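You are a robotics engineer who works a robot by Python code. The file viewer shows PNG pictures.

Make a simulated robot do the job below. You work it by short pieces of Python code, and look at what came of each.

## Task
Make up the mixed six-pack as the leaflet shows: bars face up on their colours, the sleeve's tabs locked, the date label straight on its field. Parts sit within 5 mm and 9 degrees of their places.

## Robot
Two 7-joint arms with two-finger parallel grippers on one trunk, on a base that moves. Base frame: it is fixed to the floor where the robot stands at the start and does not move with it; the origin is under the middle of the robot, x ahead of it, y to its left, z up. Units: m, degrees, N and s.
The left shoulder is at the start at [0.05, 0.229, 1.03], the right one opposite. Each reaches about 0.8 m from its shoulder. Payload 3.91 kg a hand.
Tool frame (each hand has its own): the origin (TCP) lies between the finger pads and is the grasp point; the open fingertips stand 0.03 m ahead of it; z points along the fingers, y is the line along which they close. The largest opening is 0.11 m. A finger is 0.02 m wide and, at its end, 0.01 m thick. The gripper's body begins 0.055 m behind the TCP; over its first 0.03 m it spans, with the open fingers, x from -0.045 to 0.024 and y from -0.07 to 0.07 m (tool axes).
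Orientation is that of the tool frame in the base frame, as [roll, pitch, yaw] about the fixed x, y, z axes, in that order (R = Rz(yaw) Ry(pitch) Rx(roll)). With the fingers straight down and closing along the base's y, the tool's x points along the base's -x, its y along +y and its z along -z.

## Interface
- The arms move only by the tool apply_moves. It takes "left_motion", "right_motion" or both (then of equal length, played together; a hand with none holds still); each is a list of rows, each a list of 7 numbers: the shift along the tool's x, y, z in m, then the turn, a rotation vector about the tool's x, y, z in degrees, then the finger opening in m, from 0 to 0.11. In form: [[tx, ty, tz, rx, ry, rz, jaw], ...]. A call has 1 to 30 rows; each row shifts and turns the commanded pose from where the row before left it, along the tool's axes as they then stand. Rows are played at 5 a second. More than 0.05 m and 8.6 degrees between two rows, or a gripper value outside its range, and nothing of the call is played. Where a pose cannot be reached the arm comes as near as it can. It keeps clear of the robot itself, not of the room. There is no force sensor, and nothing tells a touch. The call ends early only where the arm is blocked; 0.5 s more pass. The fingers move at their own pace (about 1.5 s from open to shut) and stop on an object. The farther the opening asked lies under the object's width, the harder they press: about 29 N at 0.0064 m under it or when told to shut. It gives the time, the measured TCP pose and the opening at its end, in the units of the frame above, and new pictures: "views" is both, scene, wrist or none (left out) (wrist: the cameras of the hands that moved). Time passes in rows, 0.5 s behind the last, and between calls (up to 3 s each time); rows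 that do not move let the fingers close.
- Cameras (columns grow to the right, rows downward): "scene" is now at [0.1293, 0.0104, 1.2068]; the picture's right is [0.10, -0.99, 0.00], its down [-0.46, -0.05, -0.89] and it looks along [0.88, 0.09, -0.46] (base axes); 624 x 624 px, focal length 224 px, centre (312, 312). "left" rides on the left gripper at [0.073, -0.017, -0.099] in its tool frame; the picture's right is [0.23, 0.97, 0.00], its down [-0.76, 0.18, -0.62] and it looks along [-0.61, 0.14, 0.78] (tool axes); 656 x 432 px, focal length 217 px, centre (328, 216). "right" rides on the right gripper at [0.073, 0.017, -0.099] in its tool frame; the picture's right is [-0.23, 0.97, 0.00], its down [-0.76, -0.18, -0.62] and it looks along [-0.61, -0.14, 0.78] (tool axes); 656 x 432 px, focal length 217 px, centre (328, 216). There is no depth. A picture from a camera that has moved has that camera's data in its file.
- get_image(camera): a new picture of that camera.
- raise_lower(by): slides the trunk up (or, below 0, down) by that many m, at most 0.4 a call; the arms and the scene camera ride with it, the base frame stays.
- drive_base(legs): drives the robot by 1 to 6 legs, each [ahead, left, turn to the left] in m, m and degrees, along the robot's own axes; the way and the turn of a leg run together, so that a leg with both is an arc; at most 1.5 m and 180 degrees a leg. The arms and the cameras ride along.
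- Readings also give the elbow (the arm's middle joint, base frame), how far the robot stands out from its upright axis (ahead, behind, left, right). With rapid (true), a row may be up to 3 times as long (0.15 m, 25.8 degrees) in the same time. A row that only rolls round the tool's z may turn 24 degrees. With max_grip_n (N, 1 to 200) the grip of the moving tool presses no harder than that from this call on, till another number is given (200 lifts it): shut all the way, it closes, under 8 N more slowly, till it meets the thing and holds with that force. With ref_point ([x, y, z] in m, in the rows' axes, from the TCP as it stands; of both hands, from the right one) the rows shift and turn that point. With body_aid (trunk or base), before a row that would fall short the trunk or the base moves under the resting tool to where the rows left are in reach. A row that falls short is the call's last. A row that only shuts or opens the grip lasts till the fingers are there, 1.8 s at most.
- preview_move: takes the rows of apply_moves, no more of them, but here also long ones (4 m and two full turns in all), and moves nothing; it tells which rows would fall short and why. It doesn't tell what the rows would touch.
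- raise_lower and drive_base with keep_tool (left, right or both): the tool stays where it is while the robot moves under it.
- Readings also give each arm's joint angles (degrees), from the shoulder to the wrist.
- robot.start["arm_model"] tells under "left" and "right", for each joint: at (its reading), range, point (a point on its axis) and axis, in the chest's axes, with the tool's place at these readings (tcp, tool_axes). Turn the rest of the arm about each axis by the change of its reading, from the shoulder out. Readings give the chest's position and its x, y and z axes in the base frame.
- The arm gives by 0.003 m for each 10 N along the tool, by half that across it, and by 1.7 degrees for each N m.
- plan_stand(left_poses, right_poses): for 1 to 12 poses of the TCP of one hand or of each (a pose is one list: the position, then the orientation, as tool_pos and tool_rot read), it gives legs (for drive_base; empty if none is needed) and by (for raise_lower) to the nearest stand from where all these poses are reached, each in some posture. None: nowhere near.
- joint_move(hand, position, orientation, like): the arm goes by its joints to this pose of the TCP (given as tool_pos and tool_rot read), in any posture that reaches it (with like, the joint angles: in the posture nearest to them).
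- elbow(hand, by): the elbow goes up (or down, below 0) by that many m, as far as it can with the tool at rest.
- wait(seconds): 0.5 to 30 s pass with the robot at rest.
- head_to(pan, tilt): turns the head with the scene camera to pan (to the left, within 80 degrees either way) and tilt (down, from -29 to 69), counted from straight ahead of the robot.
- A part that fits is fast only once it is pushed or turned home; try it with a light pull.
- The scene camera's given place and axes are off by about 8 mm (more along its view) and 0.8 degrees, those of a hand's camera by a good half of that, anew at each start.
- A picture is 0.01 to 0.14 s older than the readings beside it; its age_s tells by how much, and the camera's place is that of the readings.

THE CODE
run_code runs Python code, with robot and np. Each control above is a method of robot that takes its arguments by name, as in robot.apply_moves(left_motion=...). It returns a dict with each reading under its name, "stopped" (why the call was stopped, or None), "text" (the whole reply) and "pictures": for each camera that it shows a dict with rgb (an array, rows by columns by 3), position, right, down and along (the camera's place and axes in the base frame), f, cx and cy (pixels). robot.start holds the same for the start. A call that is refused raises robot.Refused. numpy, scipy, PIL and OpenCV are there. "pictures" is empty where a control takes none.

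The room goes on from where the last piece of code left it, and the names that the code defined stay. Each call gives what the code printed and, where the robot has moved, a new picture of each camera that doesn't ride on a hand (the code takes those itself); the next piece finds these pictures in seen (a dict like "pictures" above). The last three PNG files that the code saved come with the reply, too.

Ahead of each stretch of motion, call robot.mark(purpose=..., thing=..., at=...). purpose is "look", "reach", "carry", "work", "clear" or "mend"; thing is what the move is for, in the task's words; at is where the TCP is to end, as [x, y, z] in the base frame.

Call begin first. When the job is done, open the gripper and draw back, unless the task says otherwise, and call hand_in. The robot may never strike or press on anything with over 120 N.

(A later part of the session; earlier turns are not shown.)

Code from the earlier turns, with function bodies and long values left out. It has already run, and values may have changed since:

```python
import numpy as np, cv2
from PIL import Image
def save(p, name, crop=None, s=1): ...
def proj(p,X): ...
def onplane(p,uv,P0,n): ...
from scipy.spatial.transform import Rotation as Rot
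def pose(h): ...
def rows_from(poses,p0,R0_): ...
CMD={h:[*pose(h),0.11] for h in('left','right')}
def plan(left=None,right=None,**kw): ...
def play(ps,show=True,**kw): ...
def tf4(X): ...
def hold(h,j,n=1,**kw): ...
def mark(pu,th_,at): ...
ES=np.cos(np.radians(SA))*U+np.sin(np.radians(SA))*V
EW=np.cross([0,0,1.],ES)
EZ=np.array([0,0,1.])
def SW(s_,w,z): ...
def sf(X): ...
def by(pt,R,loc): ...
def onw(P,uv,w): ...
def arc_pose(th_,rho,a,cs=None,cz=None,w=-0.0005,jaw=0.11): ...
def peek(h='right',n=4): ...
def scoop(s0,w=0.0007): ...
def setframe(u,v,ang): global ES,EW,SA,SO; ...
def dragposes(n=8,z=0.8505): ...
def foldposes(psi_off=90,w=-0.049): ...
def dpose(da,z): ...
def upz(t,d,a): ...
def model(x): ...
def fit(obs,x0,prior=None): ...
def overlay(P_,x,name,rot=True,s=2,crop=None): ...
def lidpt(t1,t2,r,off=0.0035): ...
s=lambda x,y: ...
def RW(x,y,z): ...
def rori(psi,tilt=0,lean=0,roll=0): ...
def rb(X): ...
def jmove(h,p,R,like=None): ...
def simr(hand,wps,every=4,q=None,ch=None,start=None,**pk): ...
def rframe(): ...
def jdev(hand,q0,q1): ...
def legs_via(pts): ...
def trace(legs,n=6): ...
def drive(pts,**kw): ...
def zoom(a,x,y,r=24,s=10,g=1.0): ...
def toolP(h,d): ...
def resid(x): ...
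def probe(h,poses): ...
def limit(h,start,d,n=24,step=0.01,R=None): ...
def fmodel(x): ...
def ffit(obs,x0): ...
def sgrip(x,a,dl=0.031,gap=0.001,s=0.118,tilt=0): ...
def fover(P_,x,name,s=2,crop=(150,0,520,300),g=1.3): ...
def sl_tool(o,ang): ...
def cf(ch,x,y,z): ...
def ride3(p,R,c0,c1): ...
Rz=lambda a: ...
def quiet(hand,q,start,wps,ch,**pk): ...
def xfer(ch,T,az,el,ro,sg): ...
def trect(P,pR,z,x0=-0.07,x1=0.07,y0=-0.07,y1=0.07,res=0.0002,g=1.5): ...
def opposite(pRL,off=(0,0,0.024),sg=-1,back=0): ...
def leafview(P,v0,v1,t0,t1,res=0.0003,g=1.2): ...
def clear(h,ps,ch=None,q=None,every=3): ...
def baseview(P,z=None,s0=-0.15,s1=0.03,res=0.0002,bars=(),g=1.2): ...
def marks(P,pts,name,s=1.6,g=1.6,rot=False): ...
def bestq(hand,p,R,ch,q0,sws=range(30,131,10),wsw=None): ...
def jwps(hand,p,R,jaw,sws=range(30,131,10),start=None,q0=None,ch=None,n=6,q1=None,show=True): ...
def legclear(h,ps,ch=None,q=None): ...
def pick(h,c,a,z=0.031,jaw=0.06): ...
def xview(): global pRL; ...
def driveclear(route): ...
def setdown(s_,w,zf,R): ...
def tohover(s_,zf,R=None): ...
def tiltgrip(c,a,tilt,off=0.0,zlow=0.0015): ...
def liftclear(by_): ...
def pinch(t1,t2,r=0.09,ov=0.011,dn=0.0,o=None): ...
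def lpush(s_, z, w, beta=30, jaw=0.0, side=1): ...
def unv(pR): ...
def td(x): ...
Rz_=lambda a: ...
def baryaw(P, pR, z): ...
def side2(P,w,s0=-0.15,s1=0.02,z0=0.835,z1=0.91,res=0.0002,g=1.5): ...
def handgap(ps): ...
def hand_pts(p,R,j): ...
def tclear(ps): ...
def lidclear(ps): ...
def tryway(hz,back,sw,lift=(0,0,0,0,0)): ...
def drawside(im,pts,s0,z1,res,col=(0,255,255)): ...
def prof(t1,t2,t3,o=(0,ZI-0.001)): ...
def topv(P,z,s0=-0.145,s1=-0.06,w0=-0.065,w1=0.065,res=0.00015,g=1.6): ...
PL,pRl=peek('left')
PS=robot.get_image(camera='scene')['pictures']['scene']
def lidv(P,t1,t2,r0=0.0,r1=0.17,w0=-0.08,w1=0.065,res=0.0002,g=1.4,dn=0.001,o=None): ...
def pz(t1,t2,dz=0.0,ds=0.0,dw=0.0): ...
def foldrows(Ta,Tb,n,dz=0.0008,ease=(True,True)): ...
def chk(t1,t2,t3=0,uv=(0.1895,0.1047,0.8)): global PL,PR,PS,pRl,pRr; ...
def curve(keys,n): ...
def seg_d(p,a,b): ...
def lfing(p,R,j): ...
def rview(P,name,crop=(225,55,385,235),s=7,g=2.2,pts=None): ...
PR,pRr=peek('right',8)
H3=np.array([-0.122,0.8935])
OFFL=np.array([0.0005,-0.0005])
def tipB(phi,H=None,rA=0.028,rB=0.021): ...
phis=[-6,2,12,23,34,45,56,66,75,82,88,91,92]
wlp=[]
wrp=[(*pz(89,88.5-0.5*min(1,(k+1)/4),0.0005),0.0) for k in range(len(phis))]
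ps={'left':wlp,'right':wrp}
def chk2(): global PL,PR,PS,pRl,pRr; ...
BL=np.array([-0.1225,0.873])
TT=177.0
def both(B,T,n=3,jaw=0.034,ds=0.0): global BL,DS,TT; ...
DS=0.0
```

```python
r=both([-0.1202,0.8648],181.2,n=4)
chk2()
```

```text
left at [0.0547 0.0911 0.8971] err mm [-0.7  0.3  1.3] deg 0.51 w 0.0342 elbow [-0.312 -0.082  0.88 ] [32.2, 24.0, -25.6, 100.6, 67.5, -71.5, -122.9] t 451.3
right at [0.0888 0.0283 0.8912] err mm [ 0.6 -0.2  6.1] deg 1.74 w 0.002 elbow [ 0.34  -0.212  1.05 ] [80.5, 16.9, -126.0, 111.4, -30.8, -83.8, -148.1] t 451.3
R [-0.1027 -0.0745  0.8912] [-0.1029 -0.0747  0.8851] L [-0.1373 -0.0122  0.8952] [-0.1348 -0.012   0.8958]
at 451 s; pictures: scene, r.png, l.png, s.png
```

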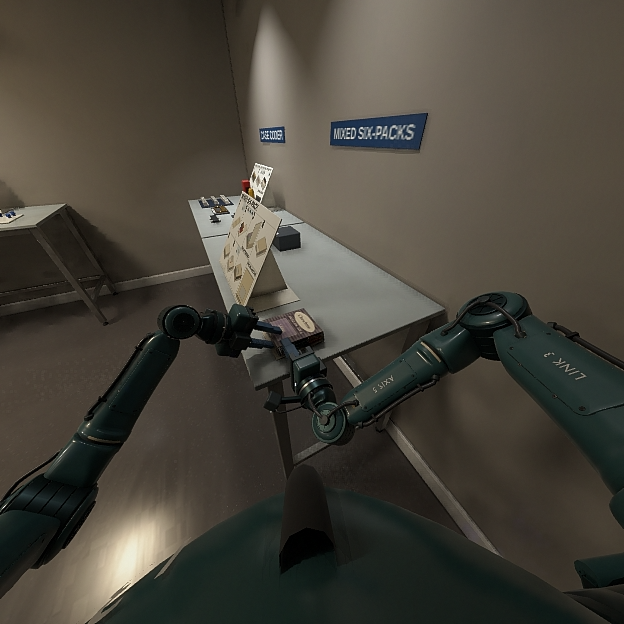

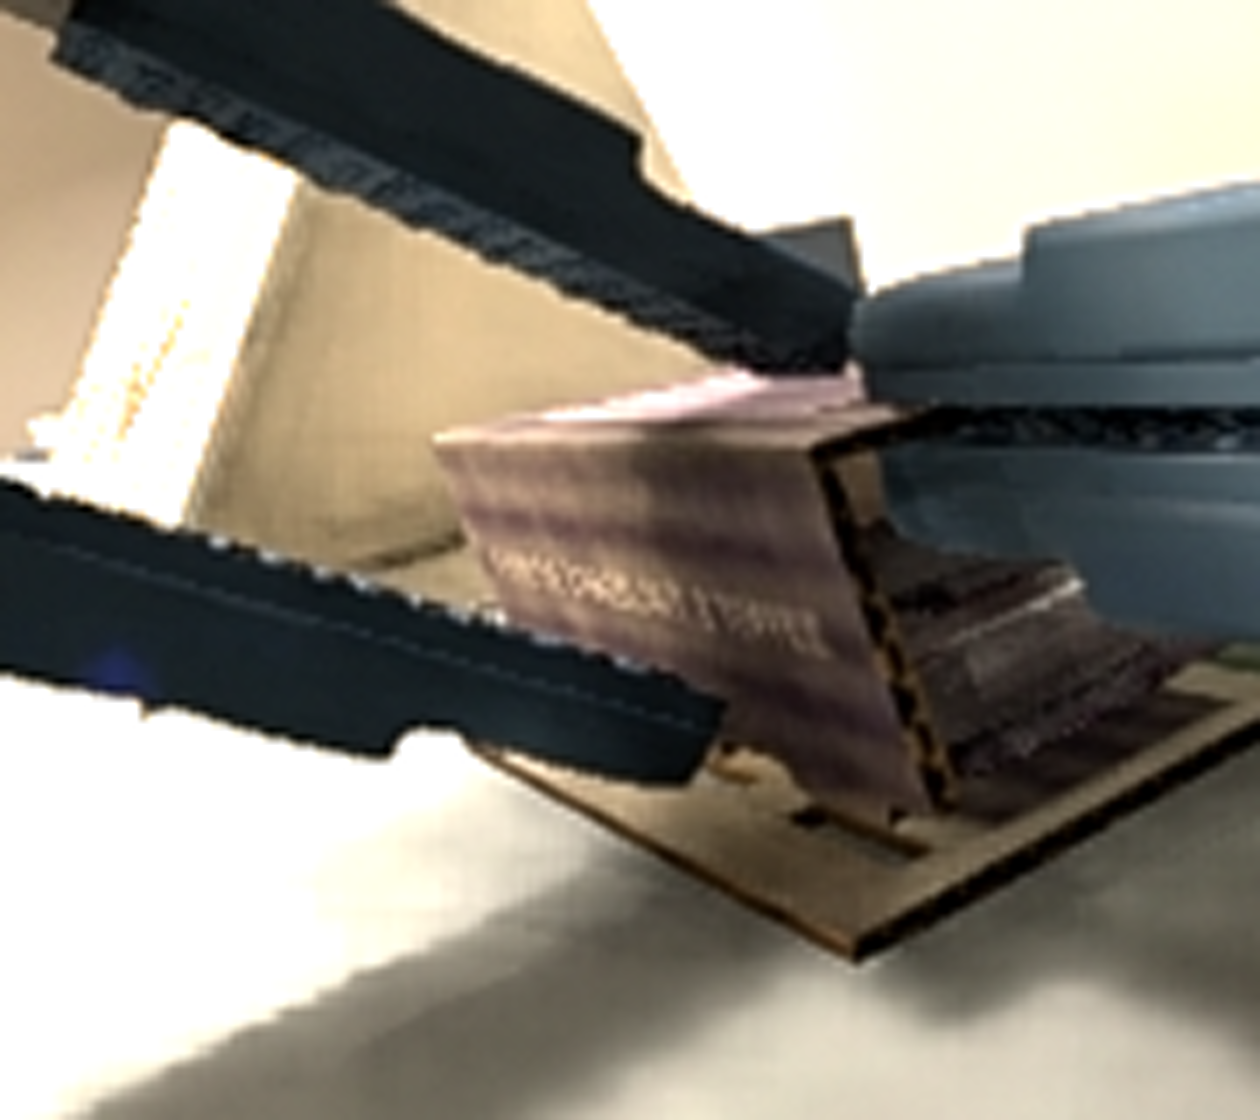

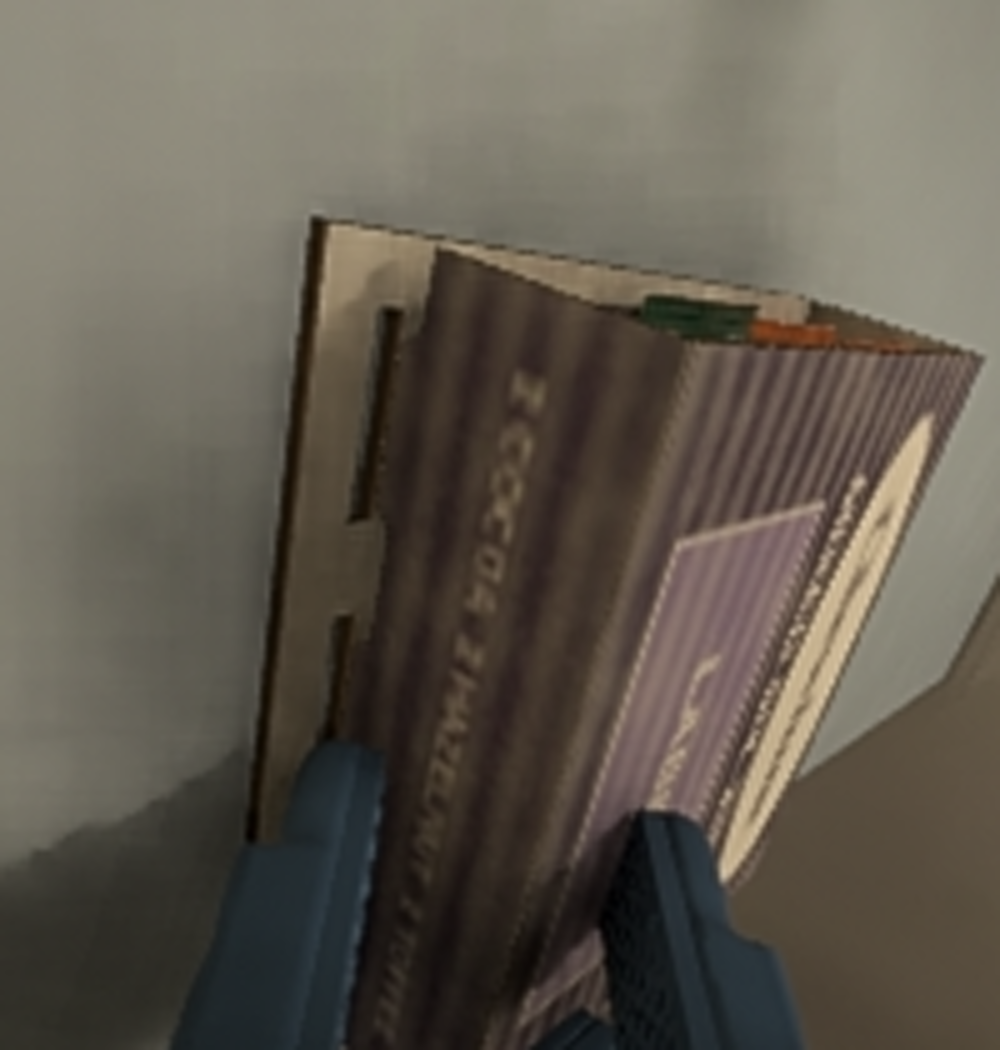

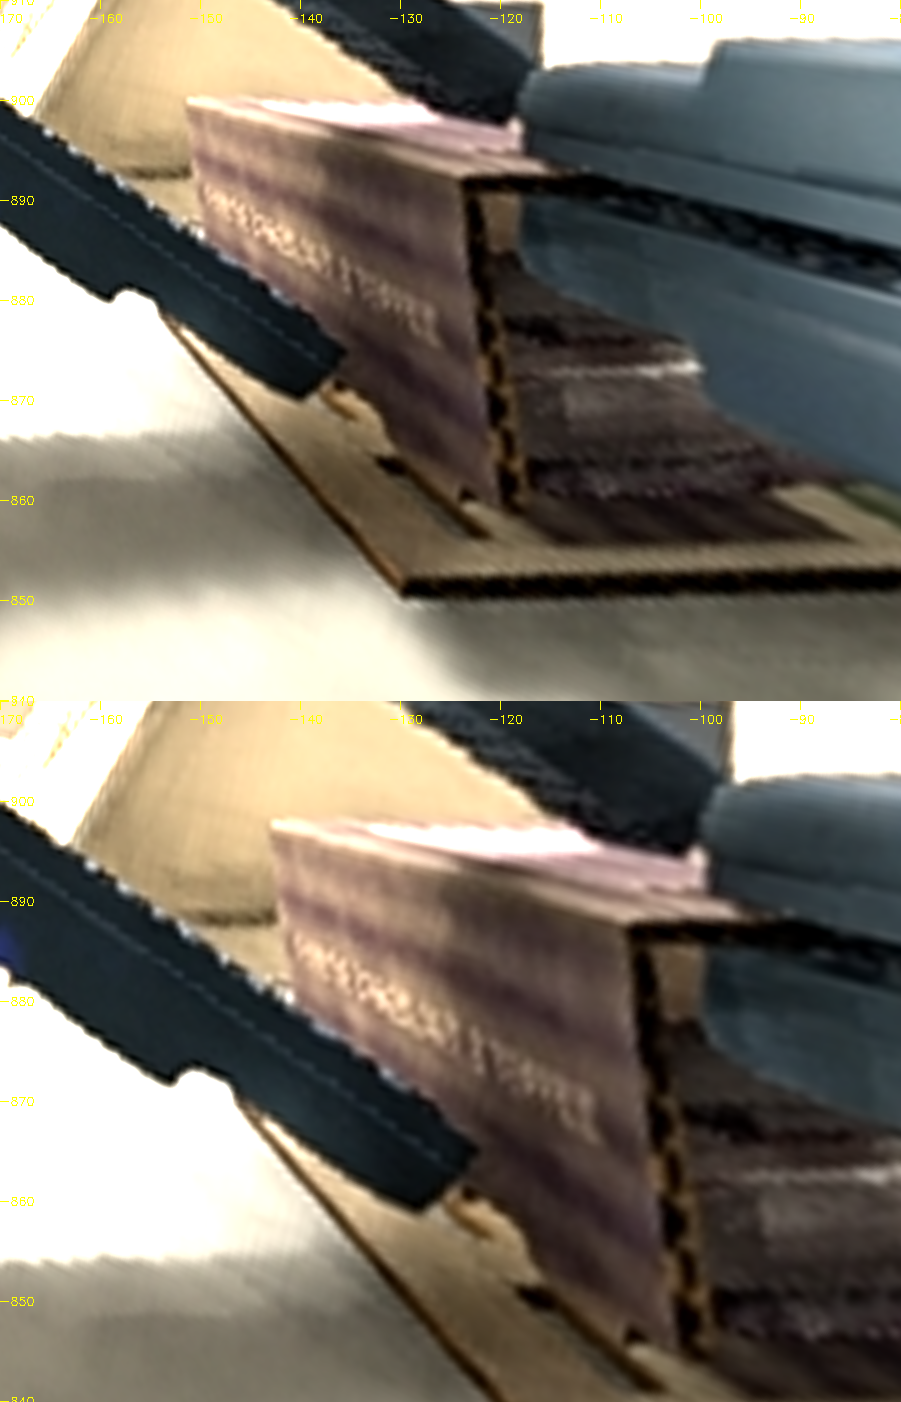

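```python
p,R=pose('right');print('rot err (tool axes)',np.degrees(Rot.from_matrix(CMD['right'][1].T@R).as_rotvec()).round(2))
pr,Rr=pRr
for uv in[(277,285),(277,276),(284,273),(286,272),(297,210),(305,203),(307,182)]:
    X=onplane(PR,uv,pr+Rr[:,0]*0.010,Rr[:,0]);print(uv,(Rr.T@(X-pr)).round(4))
save(PR,'r.png',crop=(260,160,390,300),s=7)
# table end edge as the right camera sees it
for uv in[(100,85),(150,136),(250,278)]: print(tf4(onplane(PR,uv,[0,0,0.8505],EZ)))
def lq(B,w,beta,jaw): return (*lpush(B[0],B[1],w,beta,jaw,1),jaw)
wl=[lq([-0.139,0.880],-0.026,62,0.041)]
q,_=simr('left',wl,every=2)
print(probe('left',[wl[0][:2],lq([-0.118,0.868],-0.026,62,0.041)[:2]]))
```

```text
rot err (tool axes) [-1.   -0.31  1.4 ]
(277, 285) [ 0.01   -0.0179 -0.0441]
(277, 276) [ 0.01   -0.0187 -0.0399]
(284, 273) [ 0.01   -0.0159 -0.0389]
(286, 272) [ 0.01   -0.0151 -0.0385]
(297, 210) [ 0.01   -0.0152  0.0021]
(305, 203) [ 0.01   -0.0111  0.0073]
(307, 182) [ 0.01   -0.0117  0.0306]
[7.700e-03 5.000e-04 8.505e-01]
[0.022  0.004  0.8505]
[0.0917 0.0011 0.8505]
0 [ 0.516  0.071 -0.216] [  34.   24.  -27.  101.   66.  -73. -121.] e 0.0000 elb [ 0.22  0.35 -0.23] dq 2
2 [ 0.51   0.069 -0.206] [  42.   23.  -33.  101.   62.  -85. -112.] e 0.0000 elb [ 0.26  0.34 -0.2 ] dq 7
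4 [ 0.506  0.067 -0.199] [  48.   22.  -37.   99.   60.  -94. -107.] e 0.0000 elb [ 0.28  0.33 -0.18] dq 4
5 [ 0.505  0.066 -0.197] [  49.   21.  -38.   98.   60.  -96. -106.] e 0.0000 elb [ 0.28  0.33 -0.18] dq 2
maxerr 0.0000 limmargin 19 rows 6
every row is in reach
at 451 s; pictures: scene, r.png
```

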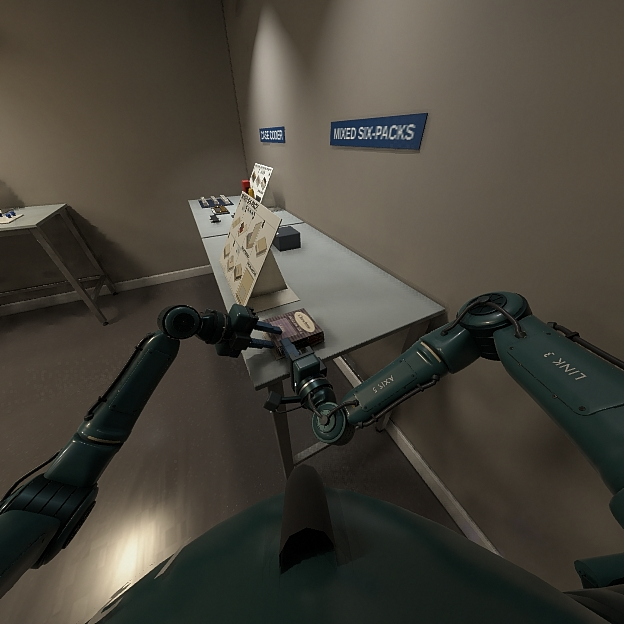

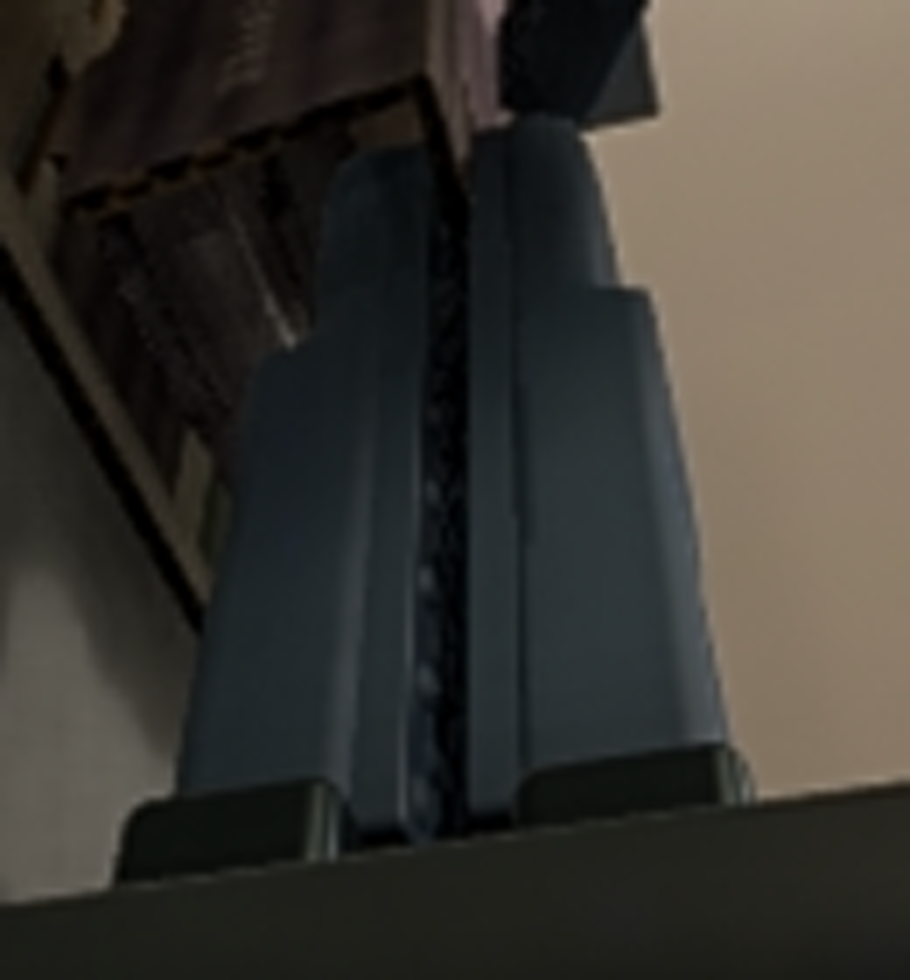

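```python
def lu(Ut,w,beta,jaw,jc=None):
    b_=np.radians(beta);B=np.array(Ut)-jaw*np.array([np.sin(b_),np.cos(b_)]);return (*lpush(B[0],B[1],w,beta,jaw,1),jaw if jc is None else jc)
N=7
K=curve([[0,-0.1007,0.8927,-0.012,35,0.034,181.2],[1,-0.1010,0.8945,-0.0125,36.5,0.0345,179],[3,-0.1018,0.899,-0.017,45,0.038,176.3],[5,-0.1028,0.9002,-0.023,56,0.041,175.0],[7,-0.1033,0.8995,-0.026,62,0.041,174.7]],N)
wlp=[lu(k[:2],k[2],k[3],k[4],0.034 if i<2 else 0.041) for i,k in enumerate(K)]
wrp=[(*pz(89,k[5]-89,0.0005),0.0) for k in K]
ps={'left':wlp,'right':wrp};print(handgap(ps),sf(wrp[-1][0]))
mark('work','lid of the sleeve: hand it over to the left fingers',wlp[-1][0])
r=play(ps)
chk2()
```

```text
[0.033, 0.031, 0.029, 0.026, 0.023, 0.021, 0.02] [-0.1024 -0.0747  0.8968]
left at [0.0572 0.0773 0.9157] err mm [ 2.2  0.5 -0.4] deg 0.3 w 0.0406 elbow [-0.27  -0.026  0.932] [49.1, 20.6, -37.6, 98.4, 59.1, -96.5, -106.6] t 453.2
right at [0.089  0.0291 0.8976] err mm [0.4 0.5 0.8] deg 0.5 w 0.002 elbow [ 0.342 -0.211  1.054] [80.4, 18.4, -124.2, 113.0, -29.7, -82.3, -145.3] t 453.2
R [-0.1021 -0.0764  0.8974] [-0.1024 -0.0747  0.8968] L [-0.1345 -0.0257  0.9148] [-0.1353 -0.026   0.9161]
at 453 s; pictures: scene, r.png, l.png, s.png
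```

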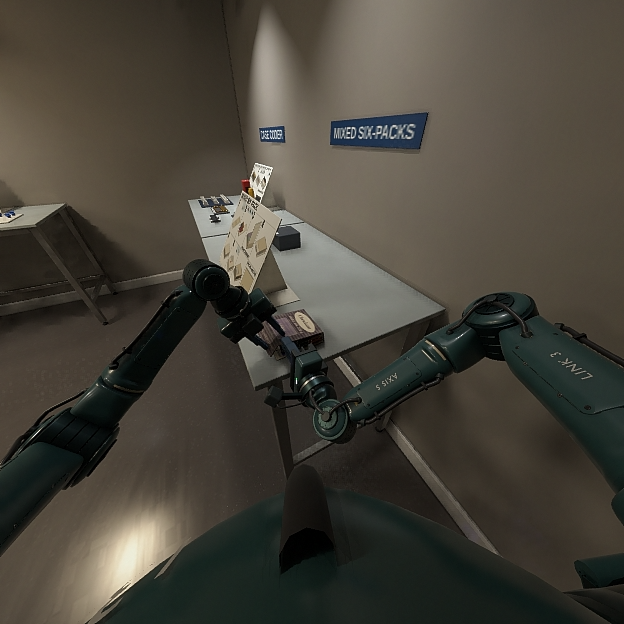

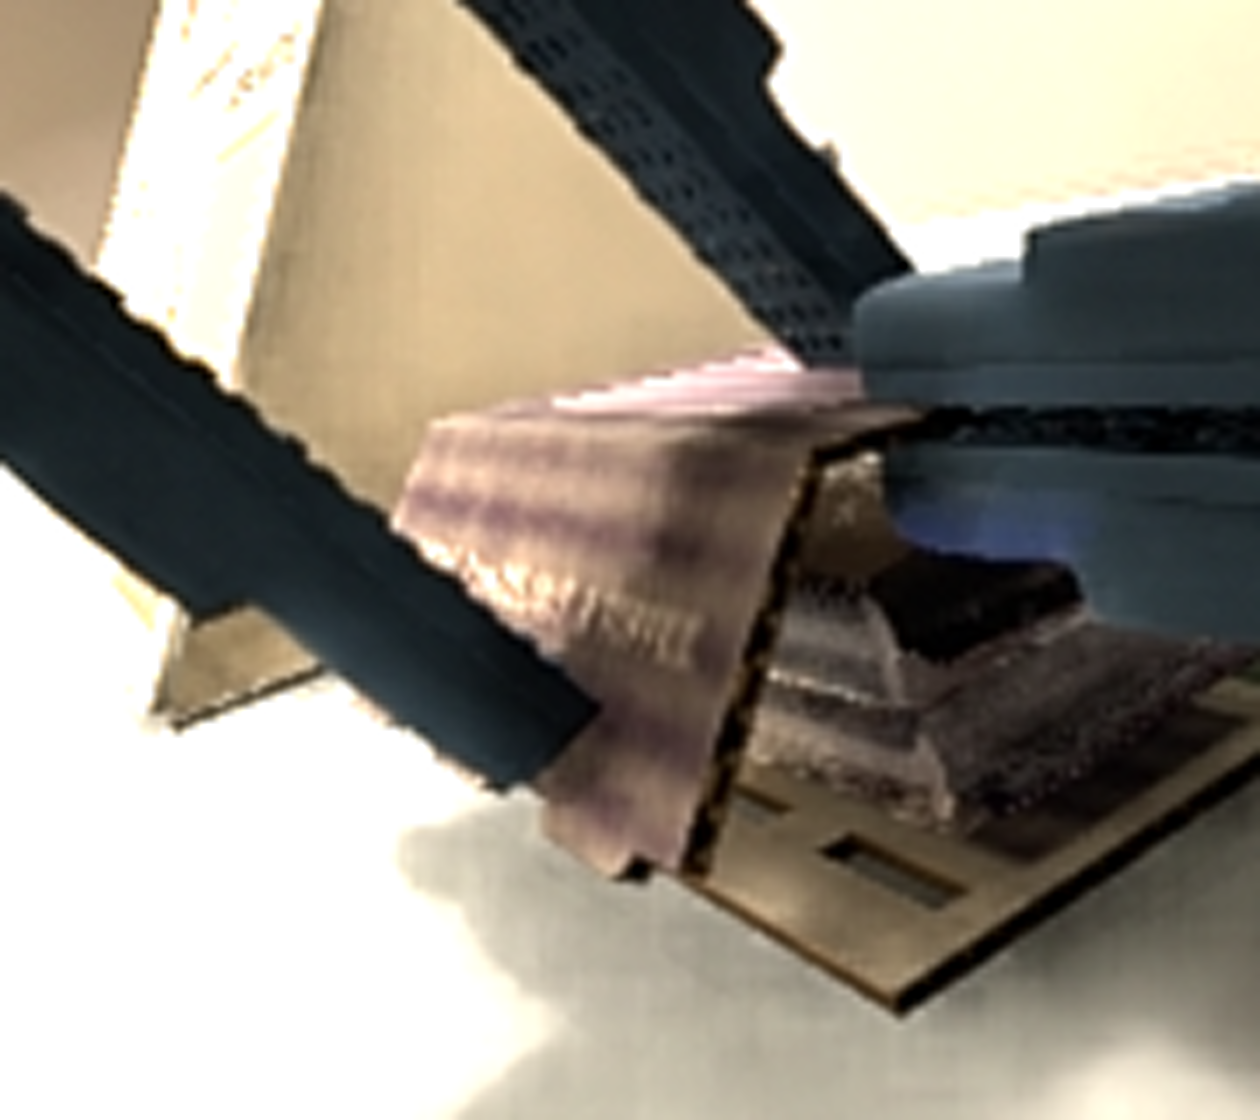

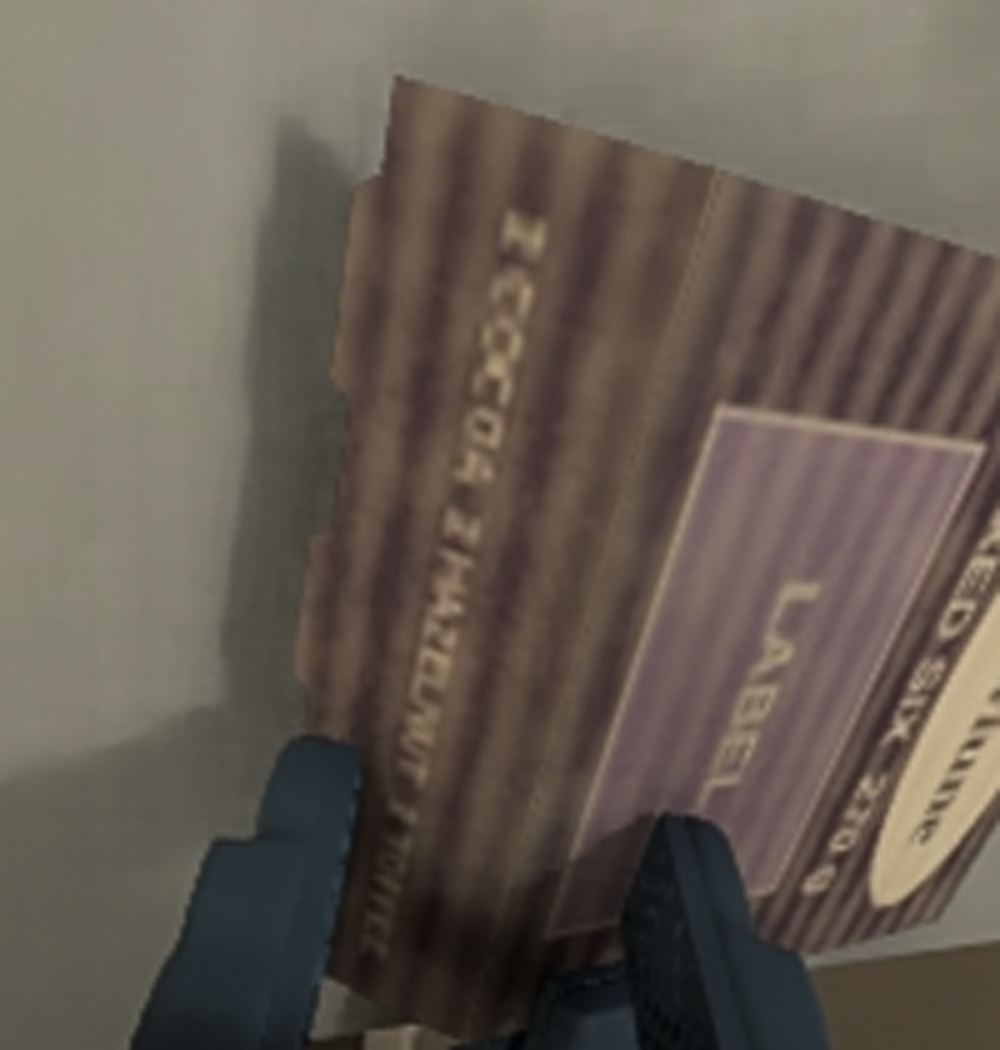

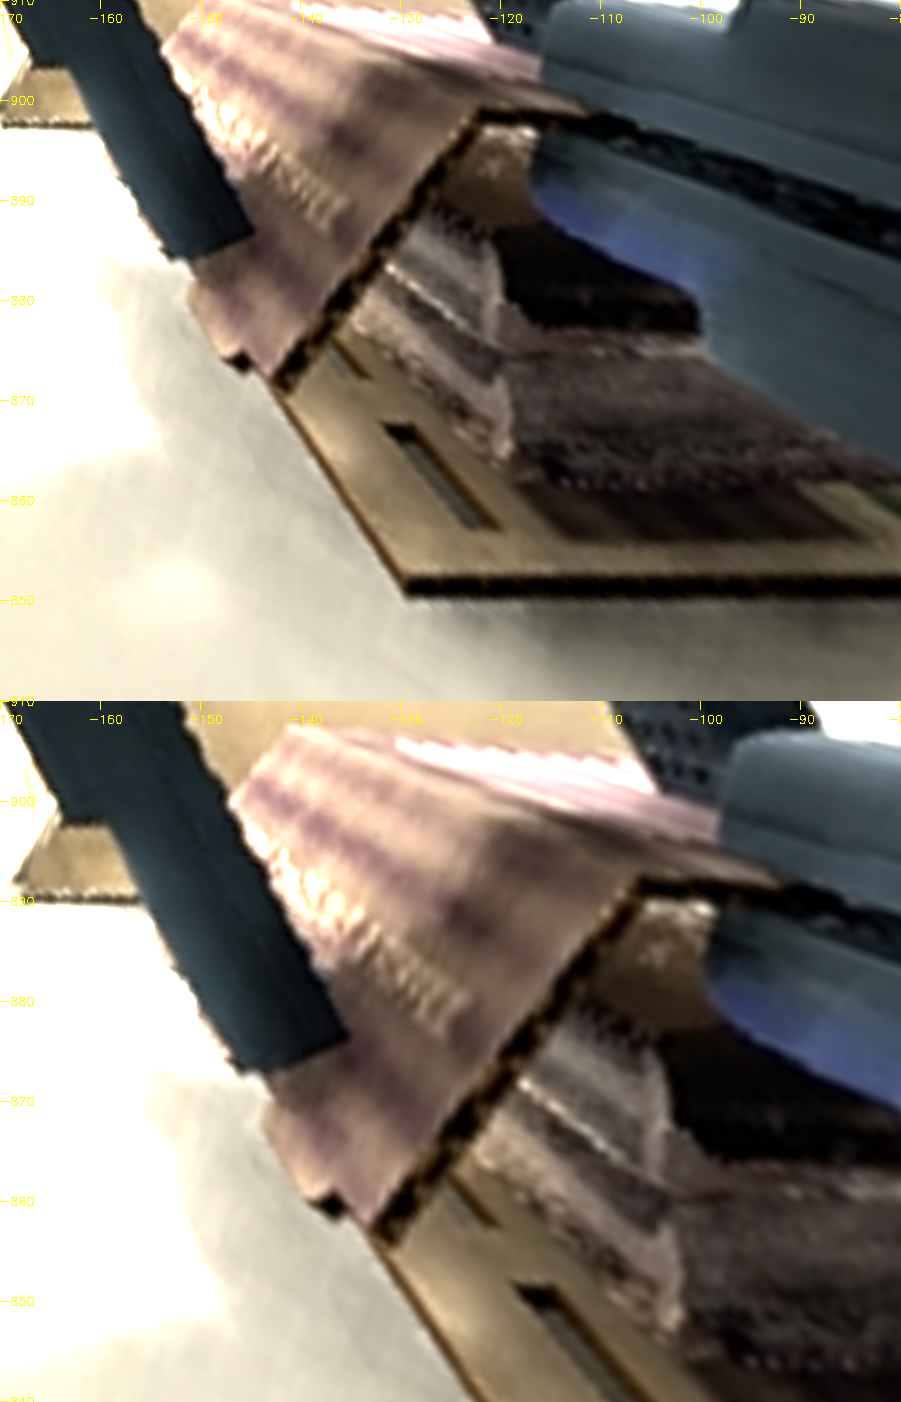

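```python
mark('clear','lid of the sleeve',CMD['right'][0]-0.018*EW)
r=hold('right',0.009,n=1)
chk2()
```

```text
right at [0.0889 0.029  0.8977] err mm [0.3 0.5 0.9] deg 0.49 w 0.0098 elbow [ 0.342 -0.211  1.054] [80.4, 18.4, -124.2, 113.0, -29.7, -82.3, -145.3] t 453.8
R [-0.1022 -0.0765  0.8975] [-0.1024 -0.0747  0.8968] L [-0.1344 -0.0257  0.9145] [-0.1353 -0.026   0.9161]
at 454 s; pictures: scene, r.png, l.png, s.png
```

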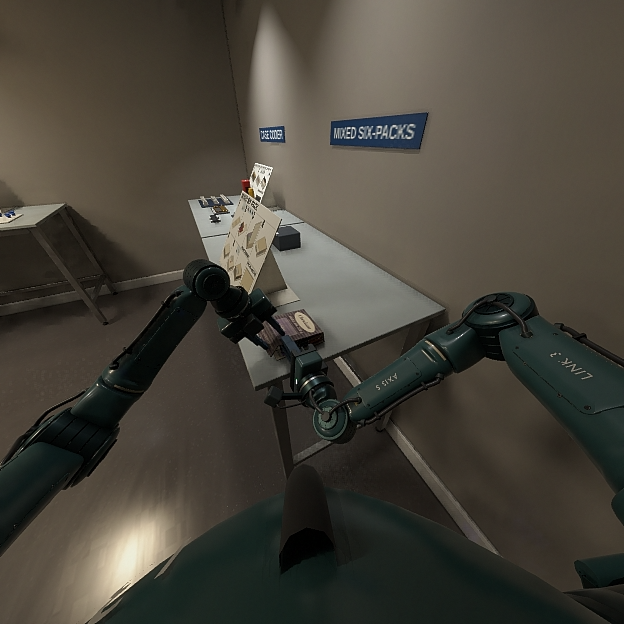

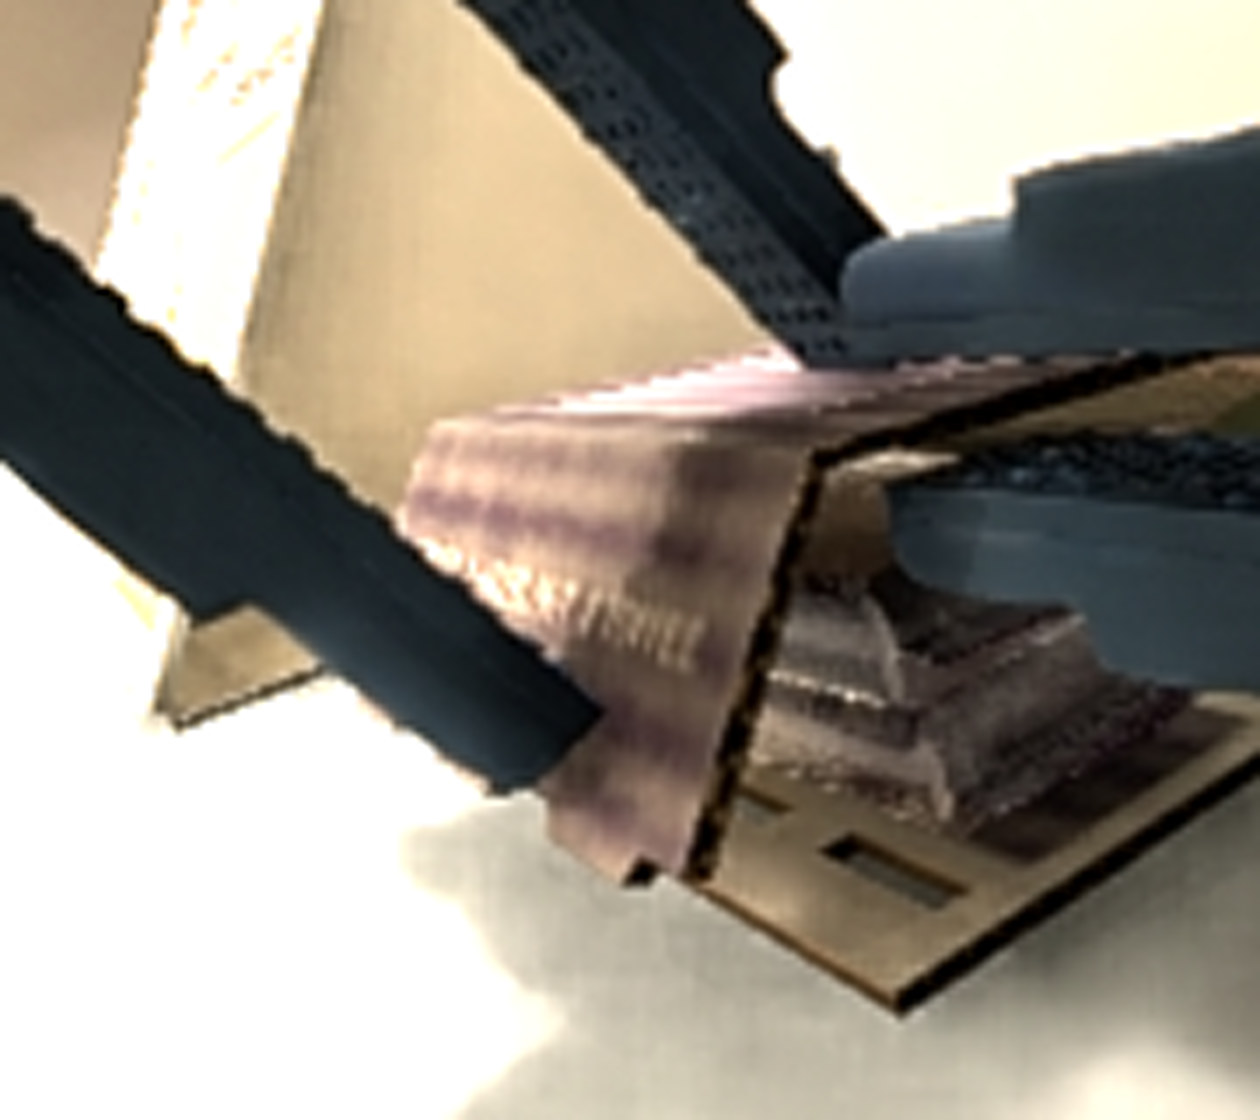

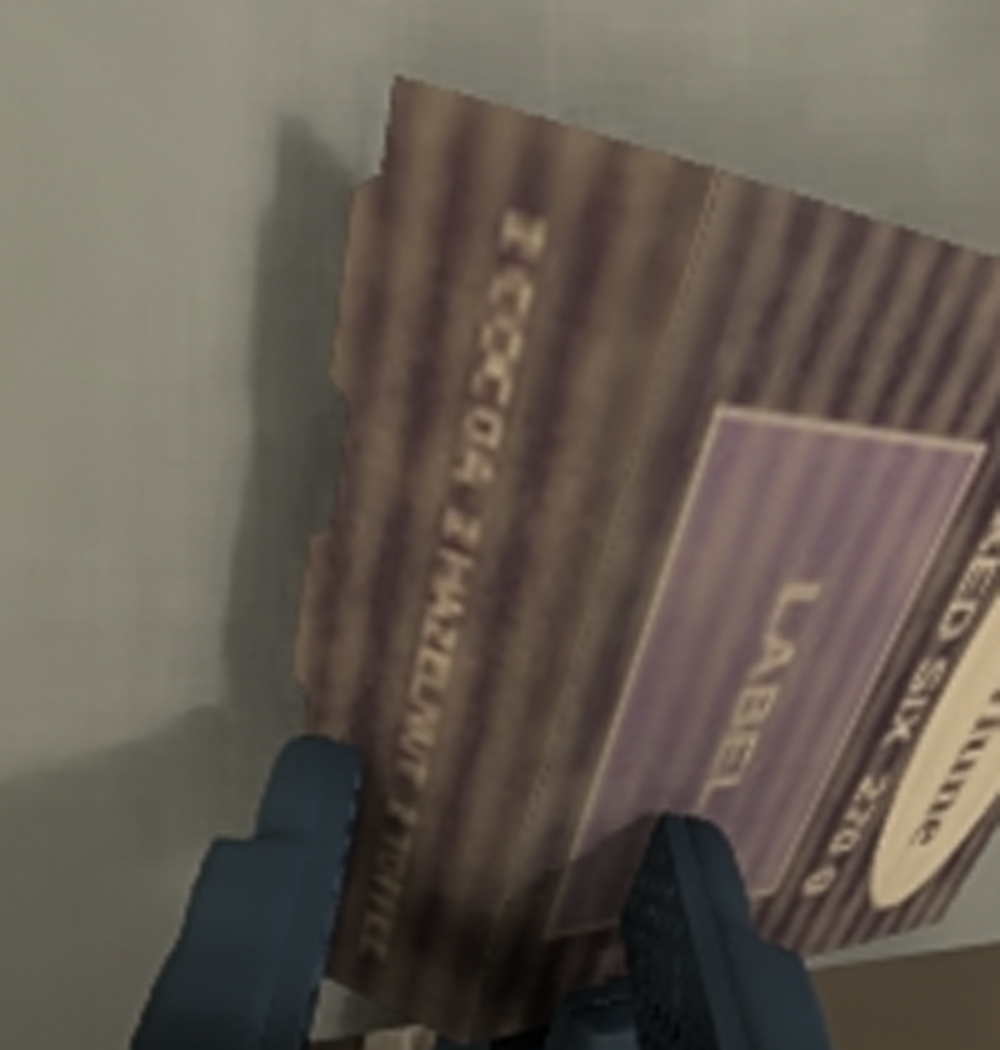

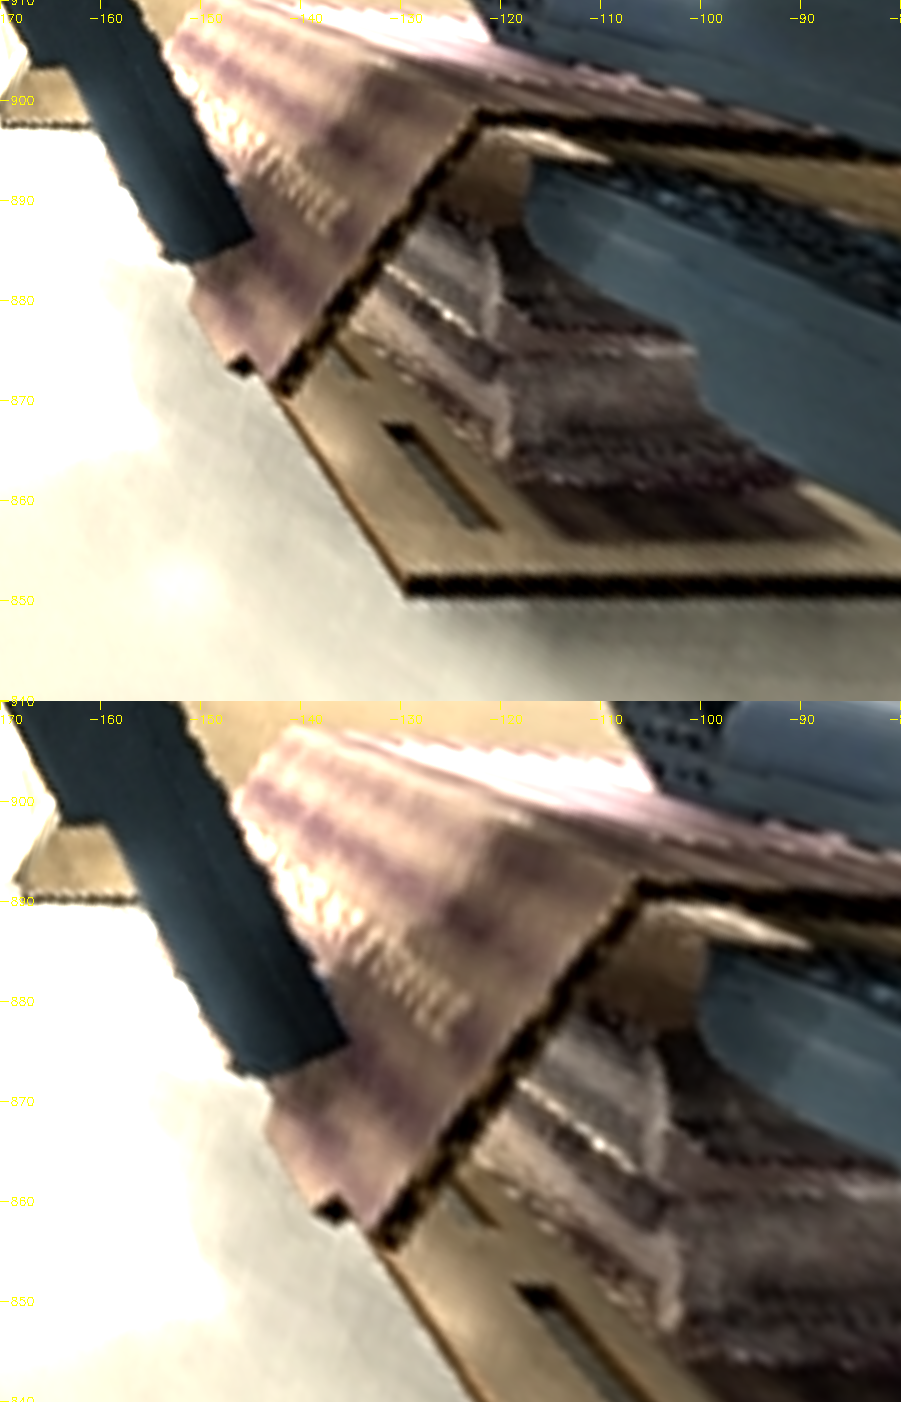

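```python
RB=np.c_[-ES,EZ,EW];p0,R0,_=CMD['right']
wr=[(SW(-0.1024,-0.096,0.8968),R0,0.009,0.010),(SW(0.020,-0.097,0.8785),RB,0.009,0.035),(SW(0.019,-0.0605,0.8785),RB,0.009,0.012),(SW(0.0140,-0.0605,0.8785),RB,0.009,0.004)]
ps=plan(right=wr,blend=0.012,acc=0.012)
print([sf(p).round(4).tolist() for p,_,_ in ps['right']]);print(tclear(ps['right']))
print(robot.preview_move(right_motion=rows_from(ps['right'],*CMD['right'][:2]))['text'])
```

```text
[[-0.1024, -0.0828, 0.8968], [-0.1014, -0.091, 0.8966], [-0.0951, -0.0958, 0.8957], [-0.0753, -0.0962, 0.8927], [-0.0455, -0.0965, 0.8883], [-0.0166, -0.0967, 0.884], [0.0052, -0.0969, 0.8807], [0.0169, -0.094, 0.879], [0.0197, -0.086, 0.8785], [0.0194, -0.0749, 0.8785], [0.0191, -0.0644, 0.8785], [0.0175, -0.0606, 0.8785], [0.014, -0.0605, 0.8785]]
[0.025, 0.025, 0.024, 0.022, 0.017, 0.013, 0.01, 0.009, 0.008, 0.008, 0.006, 0.004, 0.004]
every row is in reach
at 454 s; pictures: scene
```

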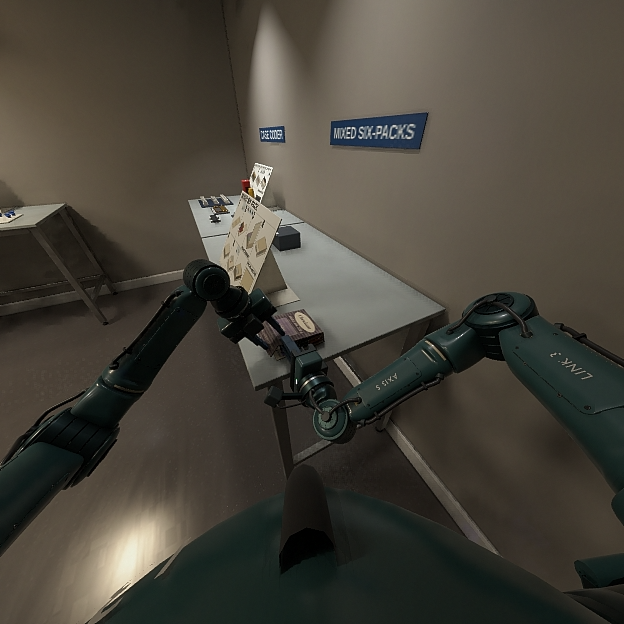

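```python
wr=[(SW(-0.1024,-0.096,0.8968),R0,0.009,0.010),(SW(0.020,-0.097,0.880),RB,0.009,0.035),(SW(0.019,-0.0605,0.880),RB,0.009,0.012),(SW(0.0145,-0.0605,0.880),RB,0.009,0.004)]
ps=plan(right=wr,blend=0.012,acc=0.012)
mark('reach','wall of the sleeve, to steady it',wr[-1][0])
r=play(ps)
PR,pRr=peek('right',8);PL,pRl=peek('left',6);PS=robot.get_image(camera='scene')['pictures']['scene']
print('R',sf(pRr[0]),sf(CMD['right'][0]),'L',sf(pRl[0]),sf(CMD['left'][0]),sf(PR['position']))
rview(PR,'r.png',crop=(200,0,420,260),s=5,g=2.5)
Image.fromarray(side2(PR,-0.055,s0=-0.11,s1=0.03,z0=0.84,z1=0.91,res=0.0001,g=3)).save('s.png')
save(PL,'l.png',crop=(230,20,430,230),s=5)
```

```text
right at [0.2063 0.0456 0.88  ] err mm [0.9 1.2 0. ] deg 0.33 w 0.0098 elbow [ 0.408 -0.279  1.062] [81.8, 35.2, -126.3, 108.2, -41.2, -65.5, -140.3] t 456.5
R [ 0.0156 -0.0596  0.8801] [ 0.0145 -0.0605  0.88  ] L [-0.1344 -0.0257  0.9145] [-0.1353 -0.026   0.9161] [-0.061  -0.151   0.8986]
at 457 s; pictures: scene, r.png, s.png, l.png
```

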